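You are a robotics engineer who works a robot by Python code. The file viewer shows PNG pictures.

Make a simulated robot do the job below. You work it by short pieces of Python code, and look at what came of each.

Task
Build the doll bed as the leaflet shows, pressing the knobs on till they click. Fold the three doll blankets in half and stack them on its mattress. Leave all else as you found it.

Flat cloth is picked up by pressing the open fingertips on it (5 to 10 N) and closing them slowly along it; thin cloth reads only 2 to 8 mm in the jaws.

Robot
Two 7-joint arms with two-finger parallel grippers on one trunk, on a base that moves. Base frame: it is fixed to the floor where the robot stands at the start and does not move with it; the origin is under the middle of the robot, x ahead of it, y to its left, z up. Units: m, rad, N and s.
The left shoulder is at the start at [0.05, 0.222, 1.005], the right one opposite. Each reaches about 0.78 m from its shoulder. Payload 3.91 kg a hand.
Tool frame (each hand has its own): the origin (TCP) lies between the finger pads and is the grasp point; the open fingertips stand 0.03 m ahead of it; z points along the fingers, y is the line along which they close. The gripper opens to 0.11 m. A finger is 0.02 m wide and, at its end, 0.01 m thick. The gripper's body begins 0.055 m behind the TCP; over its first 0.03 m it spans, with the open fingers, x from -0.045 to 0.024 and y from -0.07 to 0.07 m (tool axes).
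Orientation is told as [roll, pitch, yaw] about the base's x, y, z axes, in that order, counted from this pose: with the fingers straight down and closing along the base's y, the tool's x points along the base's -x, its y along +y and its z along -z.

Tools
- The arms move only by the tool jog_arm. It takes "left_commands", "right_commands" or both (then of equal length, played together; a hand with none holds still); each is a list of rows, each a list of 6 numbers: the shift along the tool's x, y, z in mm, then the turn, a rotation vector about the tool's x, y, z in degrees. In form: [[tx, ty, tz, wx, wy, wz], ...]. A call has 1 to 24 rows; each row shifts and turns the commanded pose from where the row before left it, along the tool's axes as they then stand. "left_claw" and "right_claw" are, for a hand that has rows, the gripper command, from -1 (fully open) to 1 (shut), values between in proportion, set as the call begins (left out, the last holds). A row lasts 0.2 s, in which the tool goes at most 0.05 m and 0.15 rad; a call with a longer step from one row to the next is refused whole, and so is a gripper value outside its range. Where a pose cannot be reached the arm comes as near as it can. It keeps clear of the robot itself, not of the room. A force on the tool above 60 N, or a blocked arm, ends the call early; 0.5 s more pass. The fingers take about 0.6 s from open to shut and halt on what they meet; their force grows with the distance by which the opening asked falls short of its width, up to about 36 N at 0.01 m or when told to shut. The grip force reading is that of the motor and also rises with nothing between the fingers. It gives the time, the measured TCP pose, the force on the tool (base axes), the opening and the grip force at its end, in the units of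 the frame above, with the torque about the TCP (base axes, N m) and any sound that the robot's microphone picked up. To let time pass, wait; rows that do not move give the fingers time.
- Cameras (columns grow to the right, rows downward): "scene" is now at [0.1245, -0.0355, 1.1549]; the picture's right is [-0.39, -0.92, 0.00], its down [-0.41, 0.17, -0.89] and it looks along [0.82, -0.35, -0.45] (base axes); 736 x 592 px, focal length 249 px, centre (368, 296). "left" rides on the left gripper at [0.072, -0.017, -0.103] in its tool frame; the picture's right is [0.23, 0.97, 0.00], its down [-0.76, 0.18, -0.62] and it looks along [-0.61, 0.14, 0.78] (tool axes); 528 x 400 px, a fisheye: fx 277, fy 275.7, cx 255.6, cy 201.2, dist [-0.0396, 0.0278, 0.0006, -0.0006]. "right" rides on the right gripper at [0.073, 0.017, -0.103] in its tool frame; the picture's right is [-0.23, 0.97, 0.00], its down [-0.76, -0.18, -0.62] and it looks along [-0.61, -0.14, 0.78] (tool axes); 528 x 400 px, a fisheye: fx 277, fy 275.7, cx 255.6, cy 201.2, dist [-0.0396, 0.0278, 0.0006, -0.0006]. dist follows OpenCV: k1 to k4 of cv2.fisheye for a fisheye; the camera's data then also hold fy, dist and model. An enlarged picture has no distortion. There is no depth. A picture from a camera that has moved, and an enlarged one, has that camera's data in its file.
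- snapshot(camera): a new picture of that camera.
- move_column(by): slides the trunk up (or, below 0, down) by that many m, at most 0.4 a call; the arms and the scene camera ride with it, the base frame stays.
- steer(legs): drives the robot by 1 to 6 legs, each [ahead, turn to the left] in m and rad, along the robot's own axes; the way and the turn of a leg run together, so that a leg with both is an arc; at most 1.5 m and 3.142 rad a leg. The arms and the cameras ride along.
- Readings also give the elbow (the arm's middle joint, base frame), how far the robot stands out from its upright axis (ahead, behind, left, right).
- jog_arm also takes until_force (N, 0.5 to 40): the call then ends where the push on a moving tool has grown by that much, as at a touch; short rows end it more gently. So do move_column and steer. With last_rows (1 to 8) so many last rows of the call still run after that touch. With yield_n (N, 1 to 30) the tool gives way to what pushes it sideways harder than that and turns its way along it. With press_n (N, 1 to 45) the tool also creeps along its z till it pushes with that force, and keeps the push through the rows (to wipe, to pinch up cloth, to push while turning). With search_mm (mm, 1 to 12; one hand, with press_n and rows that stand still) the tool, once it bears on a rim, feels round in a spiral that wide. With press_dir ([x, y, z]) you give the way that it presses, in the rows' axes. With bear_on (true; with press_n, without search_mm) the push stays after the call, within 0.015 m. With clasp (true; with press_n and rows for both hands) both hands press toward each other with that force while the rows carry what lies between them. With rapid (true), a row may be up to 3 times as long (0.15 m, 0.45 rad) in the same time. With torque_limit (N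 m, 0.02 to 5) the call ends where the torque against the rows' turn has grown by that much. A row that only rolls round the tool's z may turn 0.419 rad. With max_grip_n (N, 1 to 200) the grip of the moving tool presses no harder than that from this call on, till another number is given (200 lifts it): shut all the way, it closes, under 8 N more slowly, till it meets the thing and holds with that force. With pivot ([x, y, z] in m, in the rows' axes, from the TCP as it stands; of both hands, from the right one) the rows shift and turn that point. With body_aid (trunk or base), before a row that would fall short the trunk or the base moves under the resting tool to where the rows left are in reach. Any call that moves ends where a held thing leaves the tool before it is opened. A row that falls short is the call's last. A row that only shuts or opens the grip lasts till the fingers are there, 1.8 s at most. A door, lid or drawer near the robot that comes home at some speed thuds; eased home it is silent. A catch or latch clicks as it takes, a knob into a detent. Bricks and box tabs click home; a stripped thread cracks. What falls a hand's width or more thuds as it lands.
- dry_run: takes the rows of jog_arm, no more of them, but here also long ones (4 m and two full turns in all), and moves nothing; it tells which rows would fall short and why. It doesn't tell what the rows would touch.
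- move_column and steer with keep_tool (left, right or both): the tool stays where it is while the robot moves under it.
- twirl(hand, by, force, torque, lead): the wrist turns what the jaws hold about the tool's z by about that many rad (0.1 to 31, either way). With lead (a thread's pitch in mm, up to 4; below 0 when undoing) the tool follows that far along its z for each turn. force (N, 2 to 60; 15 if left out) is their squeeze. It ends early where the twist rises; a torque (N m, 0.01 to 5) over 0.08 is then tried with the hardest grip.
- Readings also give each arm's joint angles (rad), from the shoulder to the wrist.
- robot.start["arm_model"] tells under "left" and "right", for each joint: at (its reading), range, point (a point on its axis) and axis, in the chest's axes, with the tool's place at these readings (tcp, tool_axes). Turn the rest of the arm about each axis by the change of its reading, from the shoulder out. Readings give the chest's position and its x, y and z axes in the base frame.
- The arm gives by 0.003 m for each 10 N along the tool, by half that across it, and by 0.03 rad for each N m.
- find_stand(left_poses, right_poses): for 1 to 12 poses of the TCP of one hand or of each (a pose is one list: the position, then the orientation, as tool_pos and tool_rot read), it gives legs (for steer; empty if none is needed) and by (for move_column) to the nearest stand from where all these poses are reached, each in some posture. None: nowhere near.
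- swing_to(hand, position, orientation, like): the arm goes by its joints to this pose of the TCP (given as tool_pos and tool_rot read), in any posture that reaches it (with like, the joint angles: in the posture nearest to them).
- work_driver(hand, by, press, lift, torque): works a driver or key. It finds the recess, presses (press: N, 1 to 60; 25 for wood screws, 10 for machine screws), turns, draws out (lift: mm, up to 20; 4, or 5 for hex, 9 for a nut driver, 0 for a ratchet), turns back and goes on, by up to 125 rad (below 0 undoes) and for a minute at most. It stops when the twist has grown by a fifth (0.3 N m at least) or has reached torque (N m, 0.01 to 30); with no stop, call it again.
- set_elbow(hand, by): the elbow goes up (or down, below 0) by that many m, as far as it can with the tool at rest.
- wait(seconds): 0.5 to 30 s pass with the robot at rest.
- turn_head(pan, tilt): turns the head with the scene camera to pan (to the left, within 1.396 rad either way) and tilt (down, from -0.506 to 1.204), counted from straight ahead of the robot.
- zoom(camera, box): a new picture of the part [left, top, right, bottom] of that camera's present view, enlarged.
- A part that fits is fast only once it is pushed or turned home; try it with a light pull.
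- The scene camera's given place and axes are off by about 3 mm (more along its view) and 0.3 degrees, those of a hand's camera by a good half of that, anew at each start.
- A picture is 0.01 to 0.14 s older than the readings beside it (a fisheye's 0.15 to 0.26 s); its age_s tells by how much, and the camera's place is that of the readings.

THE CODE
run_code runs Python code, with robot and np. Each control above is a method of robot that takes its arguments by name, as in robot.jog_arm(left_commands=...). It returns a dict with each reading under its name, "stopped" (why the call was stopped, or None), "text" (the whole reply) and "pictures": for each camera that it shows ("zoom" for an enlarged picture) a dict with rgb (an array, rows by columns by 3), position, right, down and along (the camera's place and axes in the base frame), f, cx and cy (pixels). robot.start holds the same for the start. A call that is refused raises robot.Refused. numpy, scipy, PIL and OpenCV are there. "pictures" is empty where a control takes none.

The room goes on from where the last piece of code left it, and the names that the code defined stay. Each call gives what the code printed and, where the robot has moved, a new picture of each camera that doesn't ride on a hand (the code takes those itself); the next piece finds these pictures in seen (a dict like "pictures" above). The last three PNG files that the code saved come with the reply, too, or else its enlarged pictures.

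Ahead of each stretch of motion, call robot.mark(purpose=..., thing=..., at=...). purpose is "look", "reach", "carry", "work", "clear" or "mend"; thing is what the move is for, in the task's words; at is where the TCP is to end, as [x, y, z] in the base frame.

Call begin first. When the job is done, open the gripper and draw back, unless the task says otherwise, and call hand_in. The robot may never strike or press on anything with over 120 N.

Request:
begin()

```text
The code runs in /workdir/runs/start0.
time_s: 0.0
left_tool_pos: [0.3988, -0.0617, 1.0084]
left_tool_rot: [0.0, 0.0, 0.0]
left_wrist_force: [0.0, 0.0, 0.0]
left_ft_torque: [0.0, 0.0, 0.0]
left_grip_width: 0.1099
left_grip_force: 0.0
left_joint angles: [2.084, 0.021, -1.58, 1.304, -1.073, 1.703, -1.827]
left_elbow: [0.31, 0.209, 1.151]
right_tool_pos: [0.2968, -0.3586, 0.9044]
right_tool_rot: [0.0, 0.002, 0.0]
right_wrist_force: [0.0, 0.0, 0.0]
right_ft_torque: [0.0, 0.0, 0.0]
right_grip_width: 0.1099
right_grip_force: 0.0
right_joint angles: [0.236, 1.854, -0.037, 2.222, 1.915, -1.567, 0.611]
right_elbow: [0.05, -0.508, 1.089]
trunk travel left (down, up): [-0.247, 0.236]
robot x, y, heading: [-0.0005, -0.0004, 0.004]
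stands out: [0.44, 0.29, 0.29, 0.58]
chest position: [-0.0, 0.0, 1.0045]
chest axes: [[1.0, 0.0, 0.0], [0.0, 1.0, 0.0], [0.0, 0.0, 1.0]]
head pan, tilt: [-0.398, 0.466]
at 0 s; pictures: scene
```

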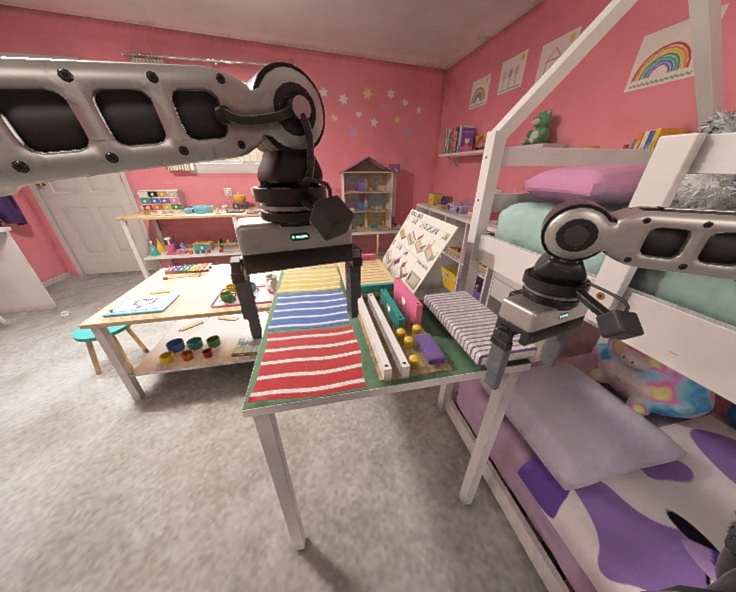

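```python
print(robot.start.keys())
print(robot.start['text'])
print(robot.start['arm_model'])
from PIL import Image
def sv(p,name):
    Image.fromarray(p['rgb']).save(name)
def Z(cam,box,name):
    r=robot.zoom(camera=cam,box=box)
    p=r['pictures']['zoom']
    sv(p,name)
    return p
z1=Z('scene',[370,195,470,305],'z1.png')
z2=Z('scene',[340,250,500,400],'z2.png')
z3=Z('scene',[230,230,560,430],'z3.png')
print({k:v for k,v in z1.items() if k!='rgb'}, z1['rgb'].shape)
```

```text
dict_keys(['stopped', 'text', 'time_s', 'left_tool_pos', 'left_tool_rot', 'left_wrist_force', 'left_ft_torque', 'left_grip_width', 'left_grip_force', 'left_joint angles', 'left_elbow', 'right_tool_pos', 'right_tool_rot', 'right_wrist_force', 'right_ft_torque', 'right_grip_width', 'right_grip_force', 'right_joint angles', 'right_elbow', 'trunk travel left (down, up)', 'robot x, y, heading', 'stands out', 'chest position', 'chest axes', 'head pan, tilt', 'pictures', 'arm_model'])
time_s: 0.0
left_tool_pos: [0.3988, -0.0617, 1.0084]
left_tool_rot: [0.0, 0.0, 0.0]
left_wrist_force: [0.0, 0.0, 0.0]
left_ft_torque: [0.0, 0.0, 0.0]
left_grip_width: 0.1099
left_grip_force: 0.0
left_joint angles: [2.084, 0.021, -1.58, 1.304, -1.073, 1.703, -1.827]
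left_elbow: [0.31, 0.209, 1.151]
right_tool_pos: [0.2968, -0.3586, 0.9044]
right_tool_rot: [0.0, 0.002, 0.0]
right_wrist_force: [0.0, 0.0, 0.0]
right_ft_torque: [0.0, 0.0, 0.0]
right_grip_width: 0.1099
right_grip_force: 0.0
right_joint angles: [0.236, 1.854, -0.037, 2.222, 1.915, -1.567, 0.611]
right_elbow: [0.05, -0.508, 1.089]
trunk travel left (down, up): [-0.247, 0.236]
robot x, y, heading: [-0.0005, -0.0004, 0.004]
stands out: [0.44, 0.29, 0.29, 0.58]
chest position: [-0.0, 0.0, 1.0045]
chest axes: [[1.0, 0.0, 0.0], [0.0, 1.0, 0.0], [0.0, 0.0, 1.0]]
head pan, tilt: [-0.398, 0.466]
{'left': {'at': [2.0848, 0.02164, -1.5797, 1.30376, -1.07268, 1.70362, -1.82771], 'range': [[-1.15192, 2.96706], [-0.40143, 2.56563], [-2.56563, 2.56563], [0.03491, 2.51327], [-2.86234, 2.86234], [-2.00713, 2.00713], [-3.00197, 3.00197]], 'point': [[0.05, 0.1578, 0.0], [0.05, 0.2222, 0.0], [0.1277, 0.2242, 0.0439], [0.3096, 0.2087, 0.1463], [0.3495, 0.126, 0.168], [0.3988, -0.0617, 0.1939], [0.3988, -0.0617, 0.1389]], 'axis': [[0.0, -1.0, 0.0], [-0.4916, 0.0, 0.8708], [-0.8706, -0.0216, -0.4915], [0.4914, 0.009, -0.8709], [-0.2521, 0.9586, -0.1323], [0.9671, 0.2543, -0.0002], [0.0002, 0.0, 1.0]], 'slides': [False, False, False, False, False, False, False], 'tcp': [0.3988, -0.0617, 0.0039], 'tool_axes': [[-1.0, -0.0002, 0.0002], [-0.0002, 1.0, 0.0], [-0.0002, 0.0, -1.0]]}, 'right': {'at': [0.23649, 1.85284, -0.03665, 2.22128, 1.91393, -1.56713, 0.61121], 'range': [[-1.15192, 2.96706], [-0.40143, 2.56563], [-2.56563, 2.56563], [0.03491, 2.51327], [-2.86234, 2.86234], [-2.00713, 2.00713], [-3.00197, 3.00197]], 'point': [[0.05, -0.1578, 0.0], [0.05, -0.2222, 0.0], [0.0442, -0.308, 0.0242], [0.0502, -0.5083, 0.0845], [0.1365, -0.4708, 0.0908], [0.2969, -0.3585, 0.0899], [0.2969, -0.3585, 0.0349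]], 'axis': [[0.0, -1.0, 0.0], [-0.9722, 0.0, -0.2343], [-0.0652, -0.9605, 0.2706], [-0.1892, 0.2782, 0.9417], [0.8191, 0.5736, -0.0049], [0.5736, -0.8192, 0.0], [-0.001, -0.0007, -1.0]], 'slides': [False, False, False, False, False, False, False], 'tcp': [0.2967, -0.3586, -0.1001], 'tool_axes': [[-1.0, 0.0003, 0.001], [0.0003, 1.0, -0.0007], [-0.001, -0.0007, -1.0]]}}
{'position': array([ 0.1245, -0.0355,  1.1549]), 'right': array([-0.3872, -0.922 ,  0.    ]), 'down': array([-0.4147,  0.1742, -0.8931]), 'along': array([ 0.8234, -0.3458, -0.4498]), 'f': 1340.4, 'cx': 88.1, 'cy': 543.6, 'age_s': 0.023} (592, 736, 3)
at 0 s; pictures: z1.png, z2.png, z3.png
```

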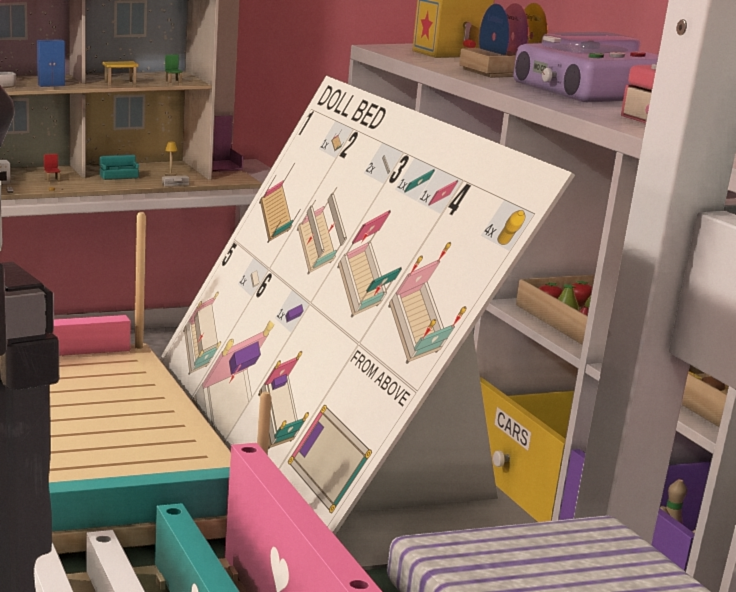

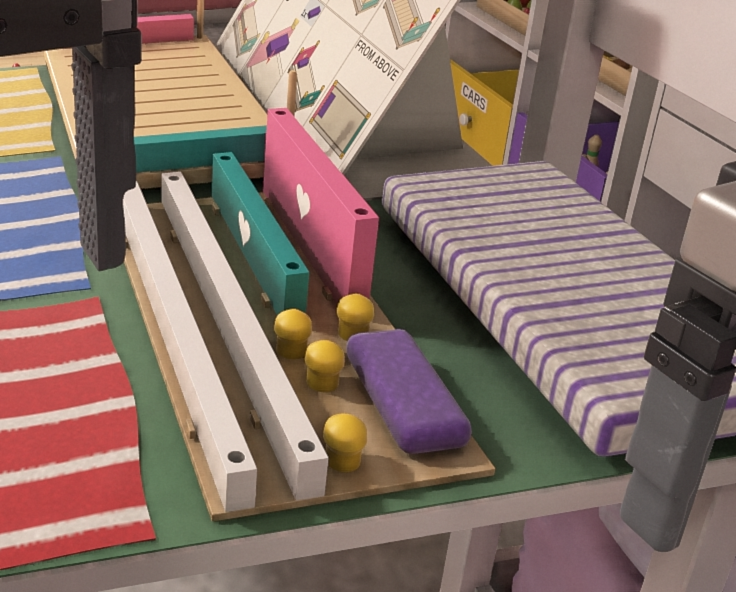

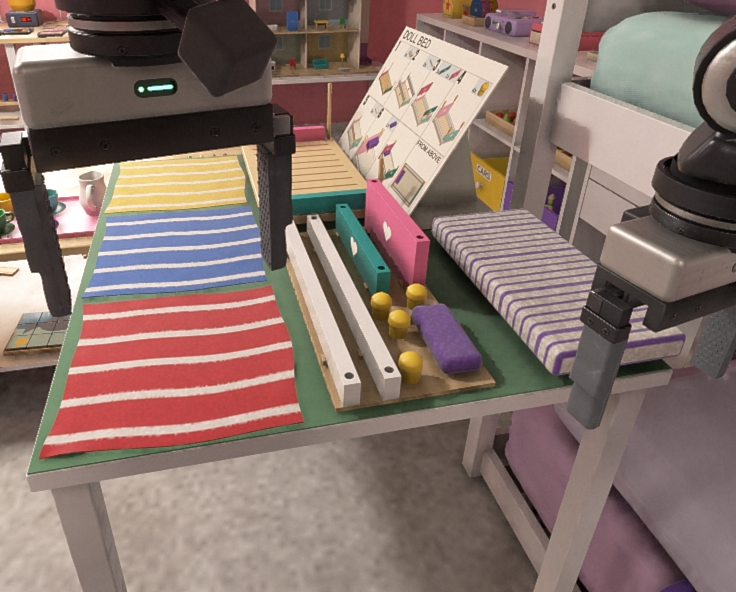

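```python
import cv2
zl=Z('scene',[375,197,475,297],'z1.png')
print({k:v for k,v in zl.items() if k!='rgb'})
pl=robot.snapshot(camera='left')['pictures']['left']; sv(pl,'l.png')
pr=robot.snapshot(camera='right')['pictures']['right']; sv(pr,'r.png')
print({k:v for k,v in pl.items() if k!='rgb'})
# rectification from z1
src=np.float32([[326,77],[574,173],[333,530],[163,360]])
dst=np.float32([[0,0],[1400,0],[1400,1000],[0,1000]])
H=cv2.getPerspectiveTransform(src,dst)
Image.fromarray(cv2.warpPerspective(z1['rgb'],H,(1400,1000),flags=cv2.INTER_CUBIC)).save('leaf.png')
```

```text
{'position': array([ 0.1245, -0.0355,  1.1549]), 'right': array([-0.3872, -0.922 ,  0.    ]), 'down': array([-0.4147,  0.1742, -0.8931]), 'along': array([ 0.8234, -0.3458, -0.4498]), 'f': 1474.4, 'cx': 30.6, 'cy': 586.1, 'age_s': 0.023}
{'position': array([ 0.3259, -0.0786,  1.1123]), 'right': array([-0.2274,  0.9738, -0.001 ]), 'down': array([0.7608, 0.1784, 0.624 ]), 'along': array([ 0.6078,  0.1412, -0.7814]), 'f': 277.0, 'cx': 255.6, 'cy': 201.2, 'fy': 275.7, 'dist': array([-0.0396,  0.0278,  0.0006, -0.0006]), 'model': 'fisheye', 'age_s': 0.228}
at 0 s; pictures: l.png, r.png, leaf.png
```

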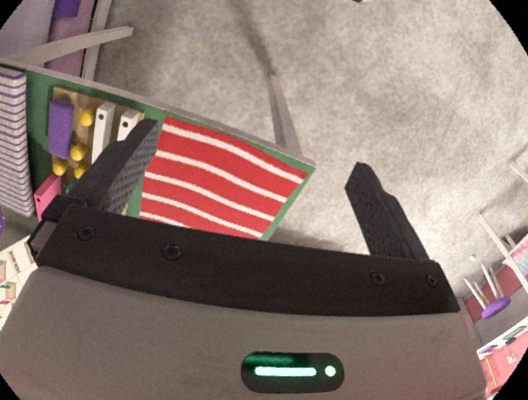

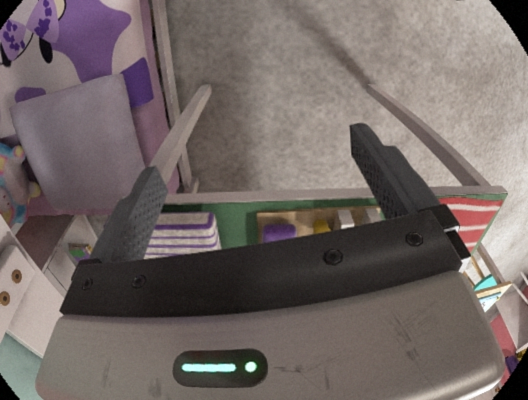

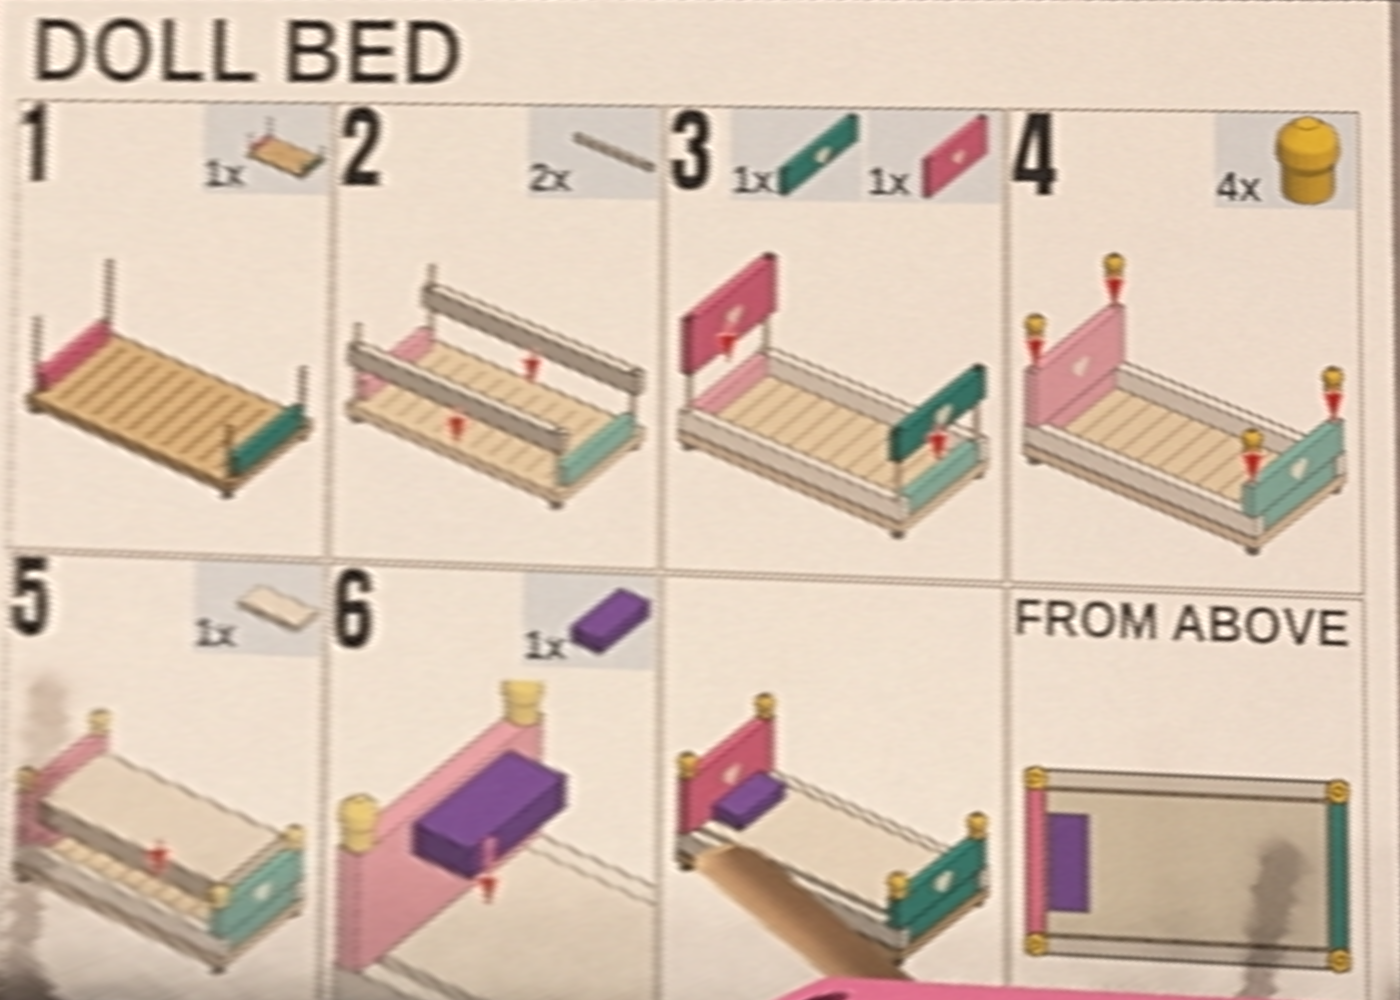

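```python
from scipy.spatial.transform import Rotation as Rot
np.set_printoptions(precision=4,suppress=True,linewidth=160)
def ray(p,u,v):
    if p.get('model')=='fisheye':
        K=np.array([[p['f'],0,p['cx']],[0,p['fy'],p['cy']],[0,0,1.]])
        xd=(u-p['cx'])/p['f']; yd=(v-p['cy'])/p['fy']
        td=np.hypot(xd,yd); k=p['dist']; t=td
        for i in range(20):
            t=td/(1+k[0]*t**2+k[1]*t**4+k[2]*t**6+k[3]*t**8)
        s=np.sin(t)/max(td,1e-9)
        d=xd*s*p['right']+yd*s*p['down']+np.cos(t)*p['along']
    else:
        d=(u-p['cx'])/p['f']*p['right']+(v-p['cy'])/p['f']*p['down']+p['along']
    return np.array(p['position']),d/np.linalg.norm(d)
def proj(p,X):
    X=np.asarray(X,float)
    d=X-p['position']; x=d@p['right']; y=d@p['down']; z=d@p['along']
    if p.get('model')=='fisheye':
        r=np.hypot(x,y); t=np.arctan2(r,z); k=p['dist']
        td=t*(1+k[0]*t**2+k[1]*t**4+k[2]*t**6+k[3]*t**8)
        return np.stack([p['cx']+p['f']*td*x/np.maximum(r,1e-9),p['cy']+p['fy']*td*y/np.maximum(r,1e-9)],-1)
    return np.stack([p['cx']+p['f']*x/z,p['cy']+p['f']*y/z],-1)
def onz(p,u,v,z):
    o,d=ray(p,u,v); return o+d*(z-o[2])/d[2]
def tri(*obs):
    A=np.zeros((3,3)); b=np.zeros(3); rs=[]
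    for p,u,v in obs:
        o,d=ray(p,u,v); M=np.eye(3)-np.outer(d,d); A+=M; b+=M@o; rs.append((o,M))
    X=np.linalg.solve(A,b)
    return X,[round(float(np.linalg.norm(M@(X-o))),4) for o,M in rs]
s0=robot.start['pictures']['scene']
print(tri((z3,28,472),(pl,315,166),(pr,505,189)))
print(tri((z3,41,457),(pl,307,173)))
print(tri((z3,303,421),(pl,164,117)))
zt=tri((z3,28,472),(pl,315,166),(pr,505,189))[0][2]
for n,(u,v) in dict(c0=(28,472),c1=(672,368),far=(115,162),red1=(41,457),red2=(303,421),red3=(84,298),red4=(273,287),y1=(105,213),y2=(246,202),y3=(120,162),y4=(238,155),tray1=(337,411),tray2=(496,386)).items():
    print(n,onz(z3,u,v,zt))
zf=Z('scene',[100,200,400,440],'z1.png')
```

```text
(array([0.5379, 0.0682, 0.7166]), [0.0097, 0.0055, 0.0081])
(array([0.5326, 0.0503, 0.7496]), [0.0024, 0.0024])
(array([ 0.4934, -0.183 ,  0.7338]), [0.0023, 0.0023])
c0 [0.5504 0.0658 0.7166]
c1 [ 0.4173 -0.6119  0.7166]
far [ 1.3565 -0.0897  0.7166]
red1 [0.5639 0.0549 0.7166]
red2 [ 0.5085 -0.1914  0.7166]
red3 [0.827  0.0027 0.7166]
red4 [ 0.7521 -0.2456  0.7166]
y1 [ 1.0949 -0.047   0.7166]
y2 [ 1.0418 -0.295   0.7166]
y3 [ 1.3522 -0.0999  0.7166]
y4 [ 1.2944 -0.3537  0.7166]
tray1 [ 0.5072 -0.2293  0.7166]
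tray2 [ 0.4723 -0.4064  0.7166]
at 0 s; pictures: z1.png
```

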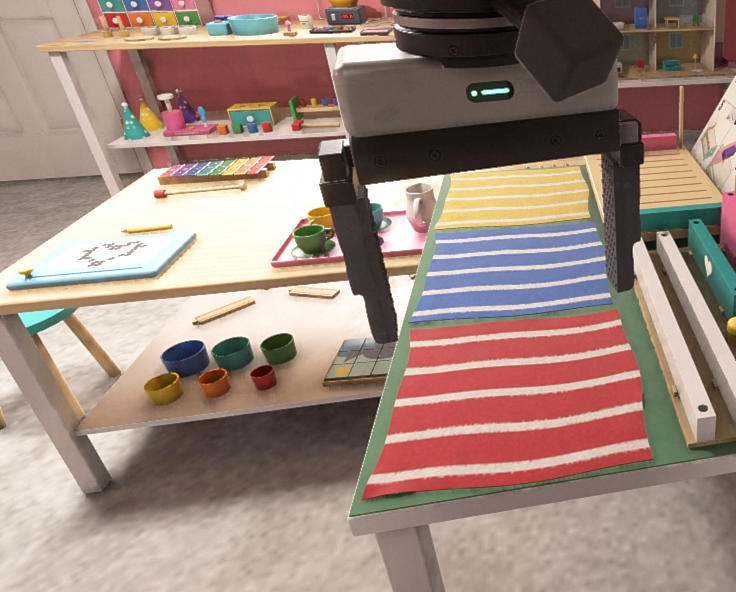

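```python
print('play table leg',onz(zf,95,492,0), 'stool',onz(zf,113,375,0))
print('table leg', onz(s0,300,550,0), onz(s0,467,503,0))
print('lower shelf', onz(s0,138,398,0))
za=Z('scene',[0,180,300,420],'z1.png')
zb=Z('scene',[255,245,375,341],'z2.png')
zc=Z('scene',[350,270,440,342],'z3.png')
print(tri((z3,337,411),(pr,381,209)))
print(tri((z3,496,386),(pr,258,212),(pl,54,88)))
```

```text
play table leg [1.5385 0.773  0.    ] stool [2.0303 0.8779 0.    ]
table leg [0.5542 0.0354 0.    ] [ 0.4393 -0.5853  0.    ]
lower shelf [1.5564 0.7814 0.    ]
(array([ 0.4937, -0.2225,  0.7315]), [0.0004, 0.0004])
(array([ 0.4649, -0.3958,  0.725 ]), [0.0027, 0.0017, 0.002])
at 0 s; pictures: z1.png, z2.png, z3.png
```

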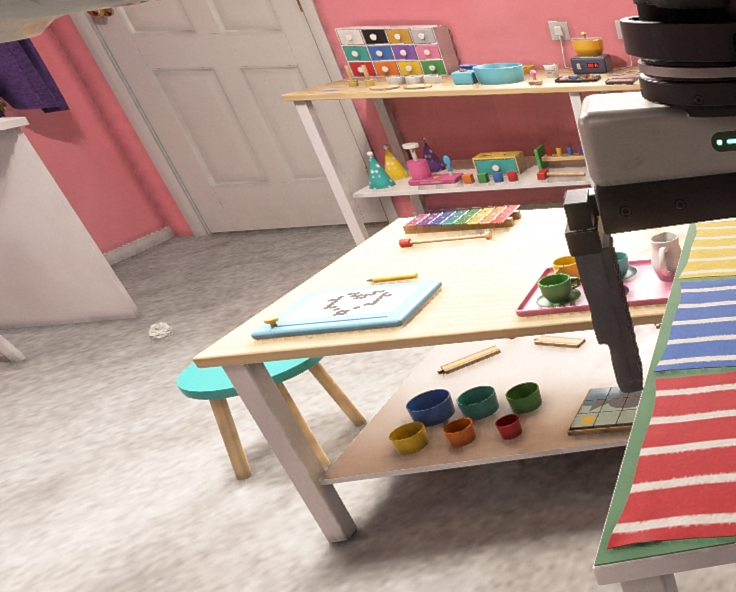

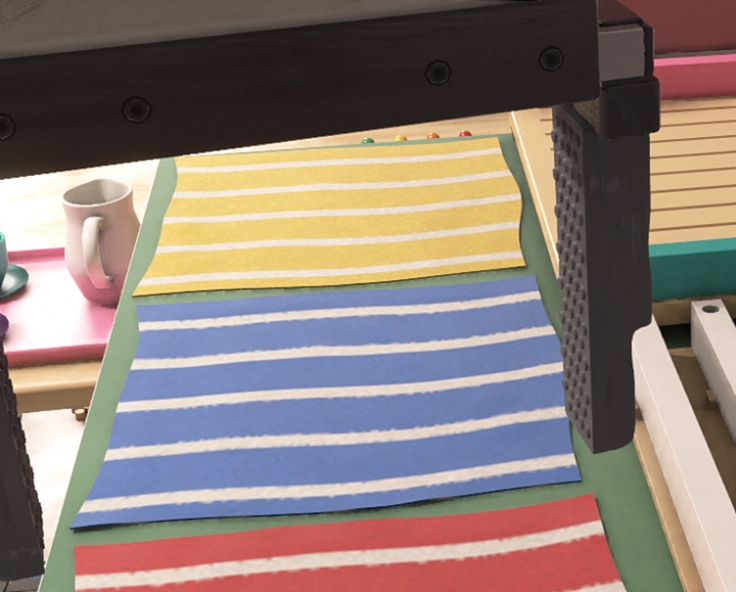

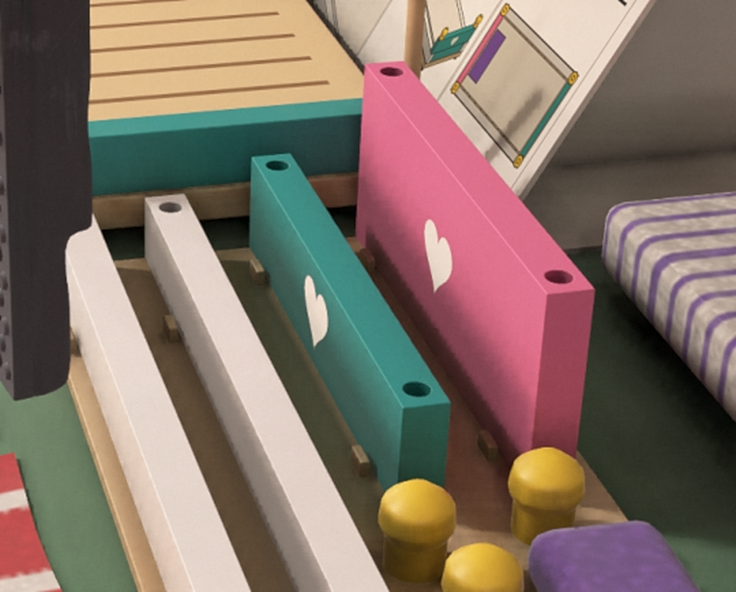

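```python
ZT=0.725
zm=Z('scene',[415,280,545,385],'z1.png')
O=onz(z3,28,472,ZT); e_u=onz(z3,115,162,ZT)-O; e_u/=np.linalg.norm(e_u); e_v=np.array([e_u[1],-e_u[0],0])
print(O,e_u,e_v)
def uv(X): return np.array([(X-O)@e_u,(X-O)@e_v,X[2]])
print('c1',uv(onz(z3,672,368,ZT)))
for (u,v) in [(432,218),(522,210),(683,340),(552,362)]: print('mat',uv(onz(z3,u,v,ZT+0.027)))
for (u,v) in [(235,457),(306,446),(173,177)]: print('rail',uv(onz(z2,u,v,ZT+0.035)))
for (u,v) in [(292,266),(224,156)]: print('teal',uv(onz(z2,u,v,ZT+0.05)))
for (u,v) in [(360,211),(280,112)]: print('pink',uv(onz(z2,u,v,ZT+0.09)))
for (u,v) in [(41,457),(303,421),(84,298),(273,287),(105,213),(246,202),(120,162),(238,155)]: print('bl',uv(onz(z3,u,v,ZT)))
print(uv(onz(z1,140,348,ZT+0.03)),uv(onz(z1,230,470,ZT+0.06)),uv(onz(z1,163,360,ZT)),uv(onz(z1,333,530,ZT)))
zr=robot.zoom(camera='right',box=[130,150,330,300])['pictures']['zoom']; sv(zr,'z2.png')
zlh=robot.zoom(camera='left',box=[0,50,200,220])['pictures']['zoom']; sv(zlh,'z3.png')
```

```text
[0.5422 0.0639 0.725 ] [ 0.9819 -0.1895  0.    ] [-0.1895 -0.9819  0.    ]
c1 [-0.0023  0.6774  0.725 ]
mat [0.3578 0.5403 0.752 ]
mat [0.355  0.6997 0.752 ]
mat [0.0102 0.6939 0.752 ]
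mat [0.0077 0.5275 0.752 ]
rail [0.0235 0.3062 0.76  ]
rail [0.0239 0.3491 0.76  ]
rail [0.3829 0.3487 0.76  ]
teal [0.1924 0.3962 0.775 ]
teal [0.3857 0.3966 0.775 ]
pink [0.1931 0.4457 0.815 ]
pink [0.3828 0.4464 0.815 ]
bl [0.015 0.008 0.725]
bl [0.0074 0.2555 0.725 ]
bl [0.2781 0.0094 0.725 ]
bl [0.2521 0.2624 0.725 ]
bl [0.5453 0.0075 0.725 ]
bl [0.5402 0.2561 0.725 ]
bl [0.8029 0.0106 0.725 ]
bl [0.7944 0.2657 0.725 ]
[0.7731 0.4708 0.755 ] [0.4176 0.4464 0.785 ] [0.8201 0.5061 0.725 ] [0.4289 0.5311 0.725 ]
at 0 s; pictures: z1.png, z2.png, z3.png
```

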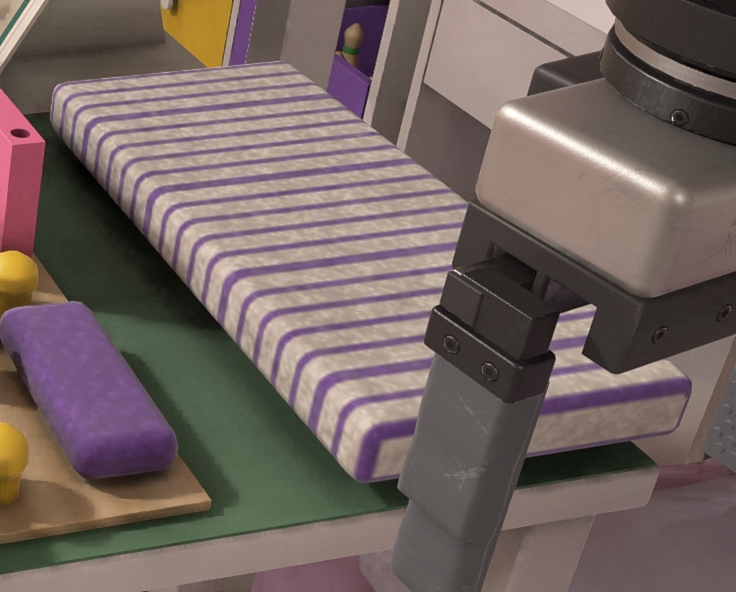

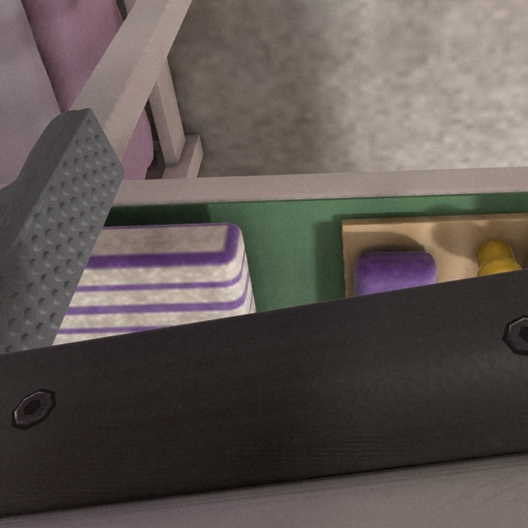

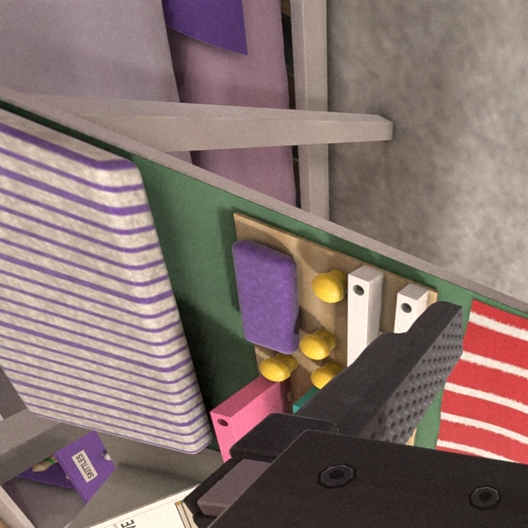

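```python
for nm,ob in dict(
 mat_top=[(zm,372,430),(zr,232,258),(zlh,127,167)],
 mat_bot=[(zm,362,480),(zr,237,226),(zlh,133,157)],
 mat_far=[(zm,58,88),(zlh,203,449)],
 tray=[(zm,211,500),(zr,342,220),(zlh,235,213)],
 rail2=[(z2,306,446),(zlh,358,289)],
 rail1=[(z2,235,457),(zlh,406,308)],
 pink=[(z2,360,211),(zlh,223,423)],
 ).items():
    X,e=tri(*ob); print(nm,uv(X),e)
zm2=Z('scene',[470,325,545,385],'z1.png')
zm3=Z('scene',[405,275,475,331],'z2.png')
```

```text
mat_top [-0.0065  0.5195  0.7658] [0.0082, 0.0031, 0.0111]
mat_bot [-0.0122  0.5191  0.7494] [0.0033, 0.0017, 0.0044]
mat_far [0.3156 0.5206 0.7665] [0.0069, 0.0069]
tray [0.0089 0.4656 0.7277] [0.0048, 0.0029, 0.0028]
rail2 [0.013  0.3421 0.769 ] [0.0028, 0.0028]
rail1 [0.014  0.3005 0.768 ] [0.0029, 0.0029]
pink [0.193 0.444 0.813] [0.0026, 0.0026]
at 0 s; pictures: z1.png, z2.png
```

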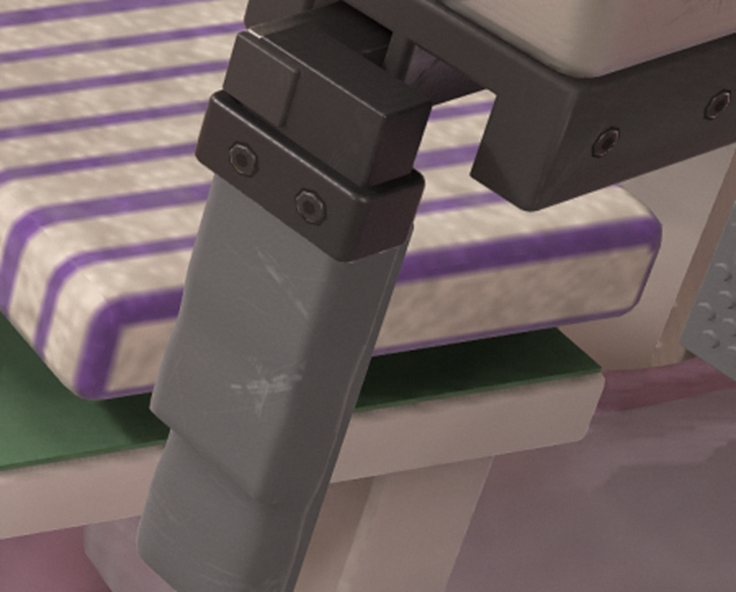

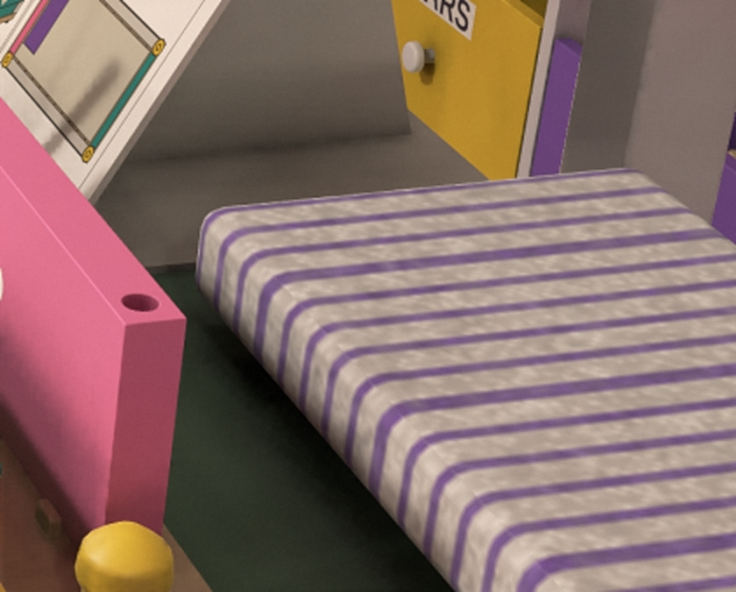

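```python
robot.mark(purpose='look',thing='floor in front of the table',at=[0.3988,-0.0617,1.0084])
r=robot.turn_head(pan=0.0,tilt=0.85)
print(r['text'])
```

```text
time_s: 1.3
left_tool_pos: [0.3988, -0.0617, 1.0084]
left_tool_rot: [0.0, 0.0, 0.0]
left_wrist_force: [0.0, 0.0, 0.0]
left_ft_torque: [0.02, 0.0, 0.02]
left_grip_width: 0.1099
left_grip_force: 0.0
left_joint angles: [2.084, 0.021, -1.58, 1.304, -1.073, 1.703, -1.827]
left_elbow: [0.31, 0.209, 1.151]
right_tool_pos: [0.2968, -0.3587, 0.9044]
right_tool_rot: [0.0, 0.002, 0.0]
right_wrist_force: [0.0, 0.0, 0.0]
right_ft_torque: [0.01, -0.01, 0.01]
right_grip_width: 0.1099
right_grip_force: 0.1
right_joint angles: [0.237, 1.854, -0.037, 2.222, 1.915, -1.567, 0.611]
right_elbow: [0.05, -0.508, 1.089]
trunk travel left (down, up): [-0.247, 0.236]
robot x, y, heading: [-0.0005, -0.0004, 0.004]
stands out: [0.44, 0.29, 0.29, 0.58]
chest position: [-0.0, 0.0, 1.0045]
chest axes: [[1.0, 0.0, 0.0], [0.0, 1.0, 0.0], [0.0, 0.0, 1.0]]
head pan, tilt: [-0.002, 0.852]
at 1 s; pictures: scene
```

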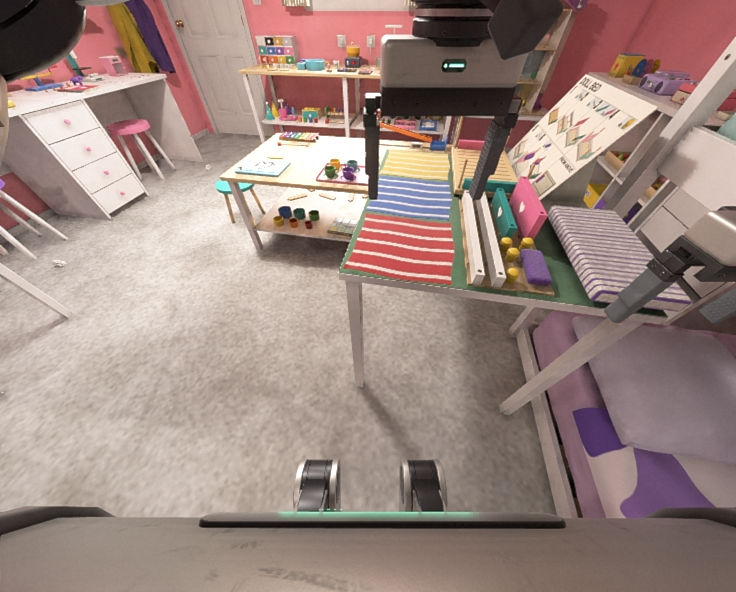

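```python
s1=seen['scene']
print({k:v for k,v in s1.items() if k!='rgb'})
for nm,(u,v,z) in dict(wheelL=(318,460,0.1),wheelR=(422,460,0.1),leg=(68,318,0),paper=(60,264,0),stool=(65,238,0),desk=(110,218,0),play=(260,250,0),playtop=(222,176,0.5),playtop2=(365,193,0.5),tleg=(360,386,0),corner=(340,269,ZT)).items():
    X=onz(s1,u,v,z); print(nm,X,uv(X))
print(tri((s1,222,176),(s0,80,324)))
th=np.arctan2(e_v[1],e_v[0]); print(th)
def W(u,v,z): 
    X=O+u*e_u+v*e_v; return np.array([X[0],X[1],z])
def pose(u,v,z,yaw=0,pitch=0): return list(W(u,v,z))+[0,pitch,th+yaw]
r=robot.find_stand(left_poses=[pose(0.78,0.48,0.9,0),pose(0.6,0.48,0.8,0),pose(0.67,0.05,0.755,0)],right_poses=[pose(0.2,0.45,0.8),pose(0.05,0.40,0.76),pose(0.42,0.48,0.85),pose(0.13,0.05,0.755)])
print(r['text'])
zq=Z('scene',[440,120,560,216],'z1.png')
```

```text
{'position': array([ 0.1181, -0.0001,  1.1219]), 'right': array([-0.0014, -1.    ,  0.    ]), 'down': array([-0.7519,  0.001 , -0.6592]), 'along': array([ 0.6592, -0.0009, -0.7519]), 'f': 249.1, 'cx': 368.0, 'cy': 296.0, 'age_s': 0.024}
wheelL [0.2598 0.1727 0.1   ] [-0.2979 -0.0533  0.1   ]
wheelR [ 0.2593 -0.1871  0.1   ] [-0.2303  0.3     0.1   ]
leg [0.9414 1.6666 0.    ] [ 0.0883 -1.6493  0.    ]
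paper [1.3918 2.0772 0.    ] [ 0.4528 -2.1378  0.    ]
stool [1.6854 2.2782 0.    ] [ 0.7029 -2.3908  0.    ]
desk [1.9611 2.1276 0.    ] [ 1.0022 -2.2951  0.    ]
play [1.54   0.7698 0.    ] [ 0.8459 -0.8822  0.    ]
playtop [1.5818 0.8371 0.5   ] [ 0.8742 -0.9562  0.5   ]
playtop2 [1.3768 0.0138 0.5   ] [ 0.8289 -0.109   0.5   ]
tleg [0.5573 0.0357 0.    ] [0.0201 0.0248 0.    ]
corner [0.5502 0.0649 0.725 ] [ 0.0077 -0.0025  0.725 ]
(array([1.4304, 0.752 , 0.5662]), [0.0024, 0.0024])
-1.7614029753710194
legs: None
by: None
at 1 s; pictures: scene, z1.png
```

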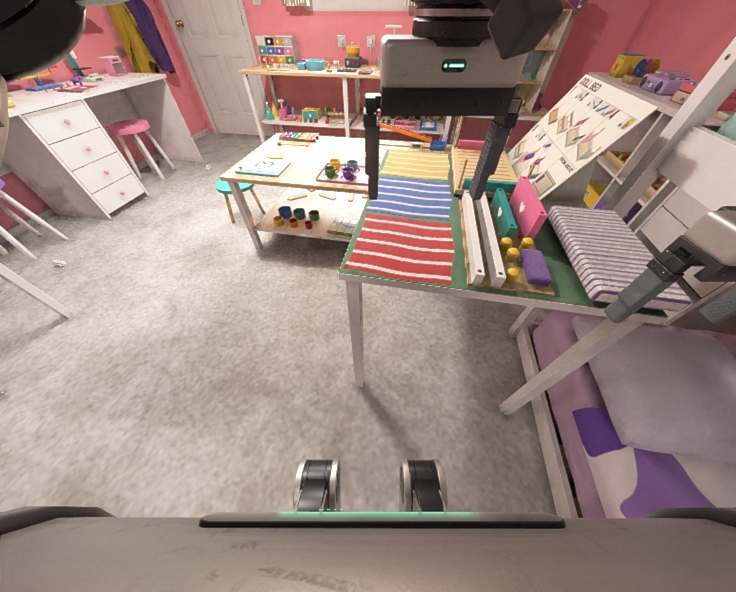

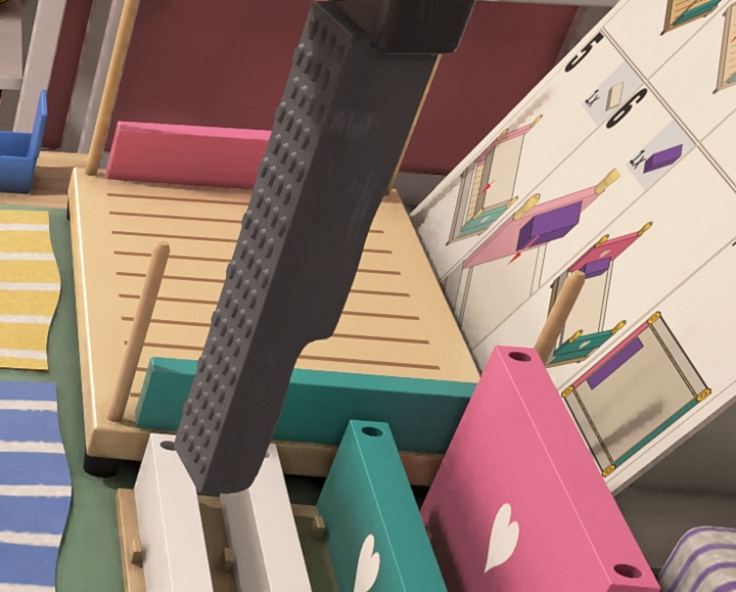

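```python
zp=Z('scene',[200,110,400,270],'z1.png')
zp2=Z('scene',[330,90,490,218],'z2.png')
```

```text
at 1 s; pictures: z1.png, z2.png
```

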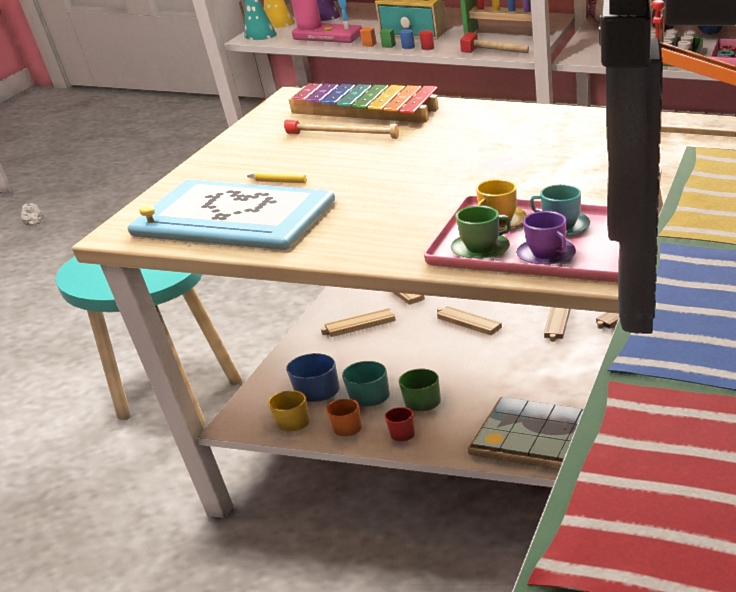

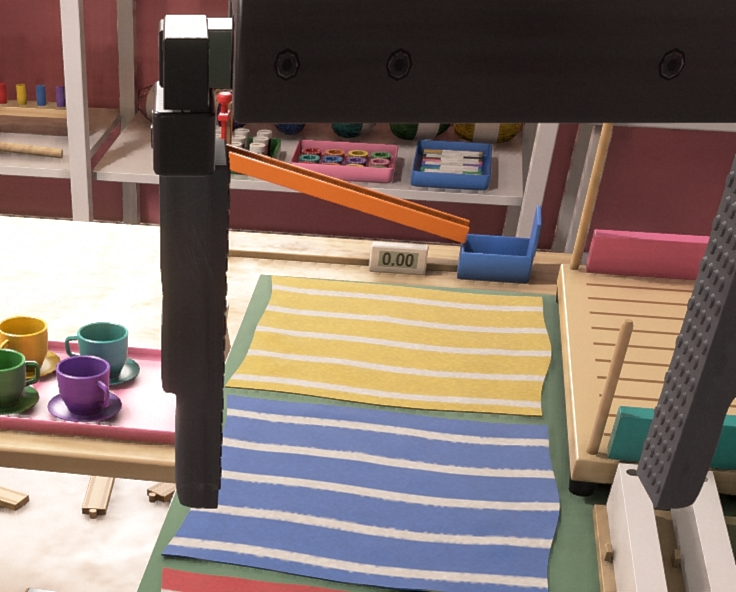

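```python
for z in (0.5,0.53,0.566):
    print(z,uv(onz(zp,75,247,z)),uv(onz(zp,615,298,z)))
print('leg',uv(onz(zp,212,516,0)))
AM=robot.start['arm_model']
def fk(side,q):
    m=AM[side]; R=np.eye(3); t=np.zeros(3); pts=[]; axs=[]
    for i in range(7):
        a=np.array(m['axis'][i]); a=a/np.linalg.norm(a); p=np.array(m['point'][i])
        pts.append(R@p+t); axs.append(R@a)
        Ri=Rot.from_rotvec(a*(q[i]-m['at'][i])).as_matrix()
        t=R@(p-Ri@p)+t; R=R@Ri
    return R@np.array(m['tcp'])+t, R@np.array(m['tool_axes']).T, np.array(pts), np.array(axs)
R0=np.diag([-1.,1,-1])
def rpy2R(r): return Rot.from_euler('xyz',r).as_matrix()@R0
def R2rpy(R): return Rot.from_matrix(R@R0.T).as_euler('xyz')
def ik(side,P,R,q0,it=100,marg=0.05):
    q=np.array(q0,float); rg=np.array(AM[side]['range'])
    for k in range(it):
        p,Rc,pts,axs=fk(side,q)
        e=np.r_[P-p,0.3*Rot.from_matrix(R@Rc.T).as_rotvec()]
        if np.linalg.norm(e)<2e-4: break
        J=np.r_[np.cross(axs,p-pts).T,0.3*axs.T]
        free=np.ones(7)
        for _ in range(3):
            Jf=J*free
            dq=Jf.T@np.linalg.solve(Jf@Jf.T+1e-4*np.eye(6),e)
            bad=((q>=rg[:,1]-marg-1e-6)&(dq>0))|((q<=rg[:,0]+marg+1e-6)&(dq<0))
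            if not bad.any(): break
            free[bad]=0
        n=np.abs(dq).max()
        if n>0.3: dq*=0.3/n
        q=np.clip(q+dq,rg[:,0]+marg,rg[:,1]-marg)
    return q,np.linalg.norm(e)
print(fk('left',AM['left']['at'])[:3])
for side in('left','right'):
    p=fk(side,AM[side]['at'])[2]; print(np.linalg.norm(p[3]-p[1]),np.linalg.norm(p[5]-p[3]))
    q=np.array(AM[side]['at']); q[3]=0.0349; p=fk(side,q)[2]; print('max',np.linalg.norm(p[5]-p[1]))
    for a in (0.1,0.2,0.3,0.5,2.5):
        q[3]=a; p=fk(side,q)[2]; print(a,np.linalg.norm(p[5]-p[1]))
```

```text
0.5 [ 0.8646 -0.9605  0.5   ] [ 0.8578 -0.1033  0.5   ]
0.53 [ 0.8034 -0.9073  0.53  ] [ 0.797  -0.0914  0.53  ]
0.566 [ 0.7299 -0.8434  0.566 ] [ 0.7239 -0.0771  0.566 ]
leg [ 0.8451 -0.9003  0.    ]
(array([ 0.3988, -0.0617,  0.0039]), array([[-1.    , -0.0002, -0.0002],
       [-0.0002,  1.    ,  0.    ],
       [ 0.0002,  0.    , -1.    ]]), array([[ 0.05  ,  0.1578,  0.    ],
       [ 0.05  ,  0.2222,  0.    ],
       [ 0.1277,  0.2242,  0.0439],
       [ 0.3096,  0.2087,  0.1463],
       [ 0.3495,  0.126 ,  0.168 ],
       [ 0.3988, -0.0617,  0.1939],
       [ 0.3988, -0.0617,  0.1389]]))
0.2982919710619111 0.2886841873050895
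max 0.5862272590117349
0.1 0.5868813378677518
0.2 0.5866752840293261
0.3 0.5850032414452055
0.5 0.5772815773813326
2.5 0.22267268298548984
0.29831778357985966 0.2886695169220332
max 0.5862329428452895
0.1 0.5868905272116349
0.2 0.5866898406680953
0.3 0.5850231323081778
0.5 0.5773119843607559
2.5 0.22277772665517342
at 1 s; pictures: none, as the robot has not moved
```

```python
from scipy.spatial.transform import Slerp
S={'r':r if 'left_tool_pos' in r else None}
S['r']=robot.snapshot(camera='scene')
print(S['r'].keys())
def upd(r):
    if 'left_tool_pos' in r: S['r']=r
    return r
def cur(side):
    r=S['r']; return np.array(r[side+'_tool_pos'],float),rpy2R(r[side+'_tool_rot'])
def dense(p0,R0_,wps,blend=0.04,n=40):
    # wps: list of (pos,R[,blend]) ; returns dense positions + rotations with rounded corners
    P=[np.array(p0,float)]+[np.array(w[0],float) for w in wps]
    Rs=[R0_]
    for w in wps: Rs.append(w[1] if w[1] is not None else Rs[-1])
    B=[0]+[(w[2] if len(w)>2 else blend) for w in wps]; B[-1]=0
    sl=Slerp(np.arange(len(P)),Rot.from_matrix(np.array(Rs)))
    L=[np.linalg.norm(P[i+1]-P[i]) for i in range(len(P)-1)]
    pos=[];par=[]
    def fr(i,j): # fraction of segment j used by the blend at corner i
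        return min(0.5,B[i]/L[j]) if L[j]>1e-6 else 0
    for j in range(len(P)-1):
        a=fr(j,j); b=1-fr(j+1,j)
        for t in np.linspace(a,b,n): pos.append(P[j]+(P[j+1]-P[j])*t); par.append(j+t)
        if j<len(P)-2:
            c=fr(j+1,j+1); A=pos[-1]; C=P[j+1]+(P[j+2]-P[j+1])*c
            for t in np.linspace(0,1,n)[1:-1]:
                pos.append((1-t)**2*A+2*t*(1-t)*P[j+1]+t*t*C); par.append((1-t)**2*(j+b)+2*t*(1-t)*(j+1)+t*t*(j+1+c))
    return np.array(pos),np.clip(np.array(par),0,len(P)-1),sl
def sample(p0,R0_,wps,v=0.04,w=0.13,N=None,blend=0.04):
    pos,par,sl=dense(p0,R0_,wps,blend)
    Rr=sl(par); dth=(Rr[:-1].inv()*Rr[1:]).magnitude(); ds=np.linalg.norm(np.diff(pos,axis=0),axis=1)
    c=np.r_[0,np.cumsum(np.maximum(ds/v,dth/w)+1e-9)]
    def wts(N):
        k=np.arange(N); return np.minimum(1,np.minimum((k+1)/2.2,(N-k)/2.6))
    if N is None:
        N=1
        while wts(N).sum()<c[-1]: N+=1
    s=np.cumsum(wts(N)); s=s/s[-1]*c[-1]
    Pn=np.stack([np.interp(s,c,pos[:,i]) for i in range(3)],1); Rn=sl(np.interp(s,c,par)).as_matrix()
    return Pn,Rn
def torows(p,R,Pn,Rn):
    rows=[]
    for P1,R1 in zip(Pn,Rn):
        rows.append([float(x) for x in np.r_[R.T@(P1-p)*1000,np.degrees(Rot.from_matrix(R.T@R1).as_rotvec())]]); p,R=P1,R1
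    return rows
def plan(left=None,right=None,v=0.04,w=0.13,blend=0.04,N=None):
    d={k:x for k,x in(('left',left),('right',right)) if x is not None}
    if N is None: N=max(len(sample(*cur(k),x,v,w,None,blend)[0]) for k,x in d.items())
    return {k+'_commands':torows(*cur(k),*sample(*cur(k),x,v,w,N,blend)) for k,x in d.items()}
def brief(r,sides=('left','right')):
    print('t',r.get('time_s'),'stopped:',r['stopped'])
    for s in sides:
        print(' ',s,'uv',uv(np.array(r[s+'_tool_pos'])),'rot',np.array(r[s+'_tool_rot']),'F',r[s+'_wrist_force'],'T',r[s+'_ft_torque'],'w',r[s+'_grip_width'],'gf',r[s+'_grip_force'],'q',r[s+'_joint angles'])
    known=('time_s','left_','right_','trunk','robot x','stands','chest','head pan')
    for l in r['text'].split('\n'):
        if not l.startswith(known): print('  >>',l)
def go(left=None,right=None,v=0.04,w=0.13,blend=0.04,dry=False,N=None,quiet=False,**kw):
    c=plan(left,right,v,w,blend,N); n=len(list(c.values())[0])
    if dry:
        if n>24: c=plan(left,right,v,w,blend,24)
        r=robot.dry_run(**c); print(n,'rows;',r['text']); return r
    for i in range(0,n,24):
        r=upd(robot.jog_arm(**{k:x[i:i+24] for k,x in c.items()},**kw))
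        if r['stopped']: break
    if not quiet: brief(r,[k.split('_')[0] for k in c])
    return r
def Ry(yaw): return rpy2R([0,0,yaw])
S['r']=S['r'] if 'left_tool_pos' in S['r'] else robot.start
go(left=[([0.36,0.22,1.0],Ry(np.pi/2))],right=[([0.28,-0.33,0.98],Ry(np.pi/2))],dry=True)
```

```text
dict_keys(['stopped', 'text', 'taken', 'pictures'])
14 rows; every row is in reach
at 1 s; pictures: scene
```

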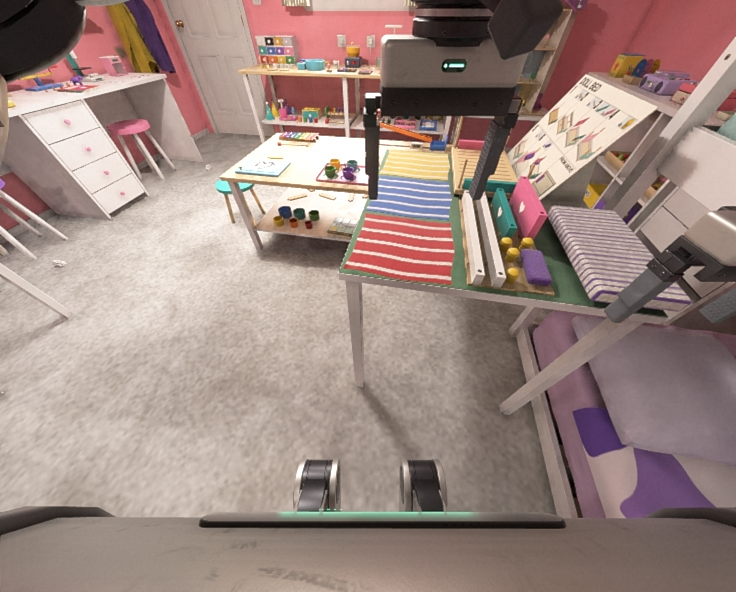

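```python
robot.mark(purpose='reach',thing='side rails of the doll bed',at=[0.36,0.22,1.0])
r=go(left=[([0.36,0.22,1.0],Ry(np.pi/2))],right=[([0.28,-0.33,0.98],Ry(np.pi/2))])
print(r['text'])
def snap(cam,name=None):
    p=robot.snapshot(camera=cam)['pictures'][cam]
    if name: sv(p,name)
    return p
pr2=snap('right','r.png')
zs=Z('scene',[440,110,700,318],'z1.png')
```

```text
t 4.5 stopped: None
  left uv [-0.2089 -0.1189  1.0002] rot [0.004 0.004 1.571] F [0.6, -0.2, 0.5] T [0.03, 0.01, 0.14] w 0.1099 gf 0.2 q [2.337, 0.93, -1.85, 1.951, -1.025, 1.728, -0.571]
  right uv [-0.1835  0.4368  0.9793] rot [-0.002 -0.002  1.571] F [1.1, 0.0, -1.1] T [0.03, 0.05, -0.05] w 0.1099 gf 0.1 q [0.11, 1.878, 0.384, 2.196, 2.121, -1.765, -0.846]
  >> left joints allow a turn about the tool's z of: [2.443, -3.84]
  >> right joints allow a turn about the tool's z of: [4.189, -2.094]
time_s: 4.5
left_tool_pos: [0.3596, 0.2202, 1.0002]
left_tool_rot: [0.004, 0.004, 1.571]
left_wrist_force: [0.6, -0.2, 0.5]
left_ft_torque: [0.03, 0.01, 0.14]
left_grip_width: 0.1099
left_grip_force: 0.2
left_joint angles: [2.337, 0.93, -1.85, 1.951, -1.025, 1.728, -0.571]
left_elbow: [0.193, 0.449, 1.134]
right_tool_pos: [0.2793, -0.3302, 0.9793]
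right_tool_rot: [-0.002, -0.002, 1.571]
right_wrist_force: [1.1, 0.0, -1.1]
right_ft_torque: [0.03, 0.05, -0.05]
right_grip_width: 0.1099
right_grip_force: 0.1
right_joint angles: [0.11, 1.878, 0.384, 2.196, 2.121, -1.765, -0.846]
right_elbow: [0.058, -0.504, 1.103]
left joints allow a turn about the tool's z of: [2.443, -3.84]
right joints allow a turn about the tool's z of: [4.189, -2.094]
trunk travel left (down, up): [-0.247, 0.236]
robot x, y, heading: [-0.0005, -0.0004, 0.004]
stands out: [0.43, 0.29, 0.52, 0.58]
chest position: [-0.0, 0.0, 1.0043]
chest axes: [[1.0, 0.0, 0.0], [0.0, 1.0, 0.0], [0.0, 0.0, 1.0]]
head pan, tilt: [-0.002, 0.852]
at 4 s; pictures: scene, r.png, z1.png
```

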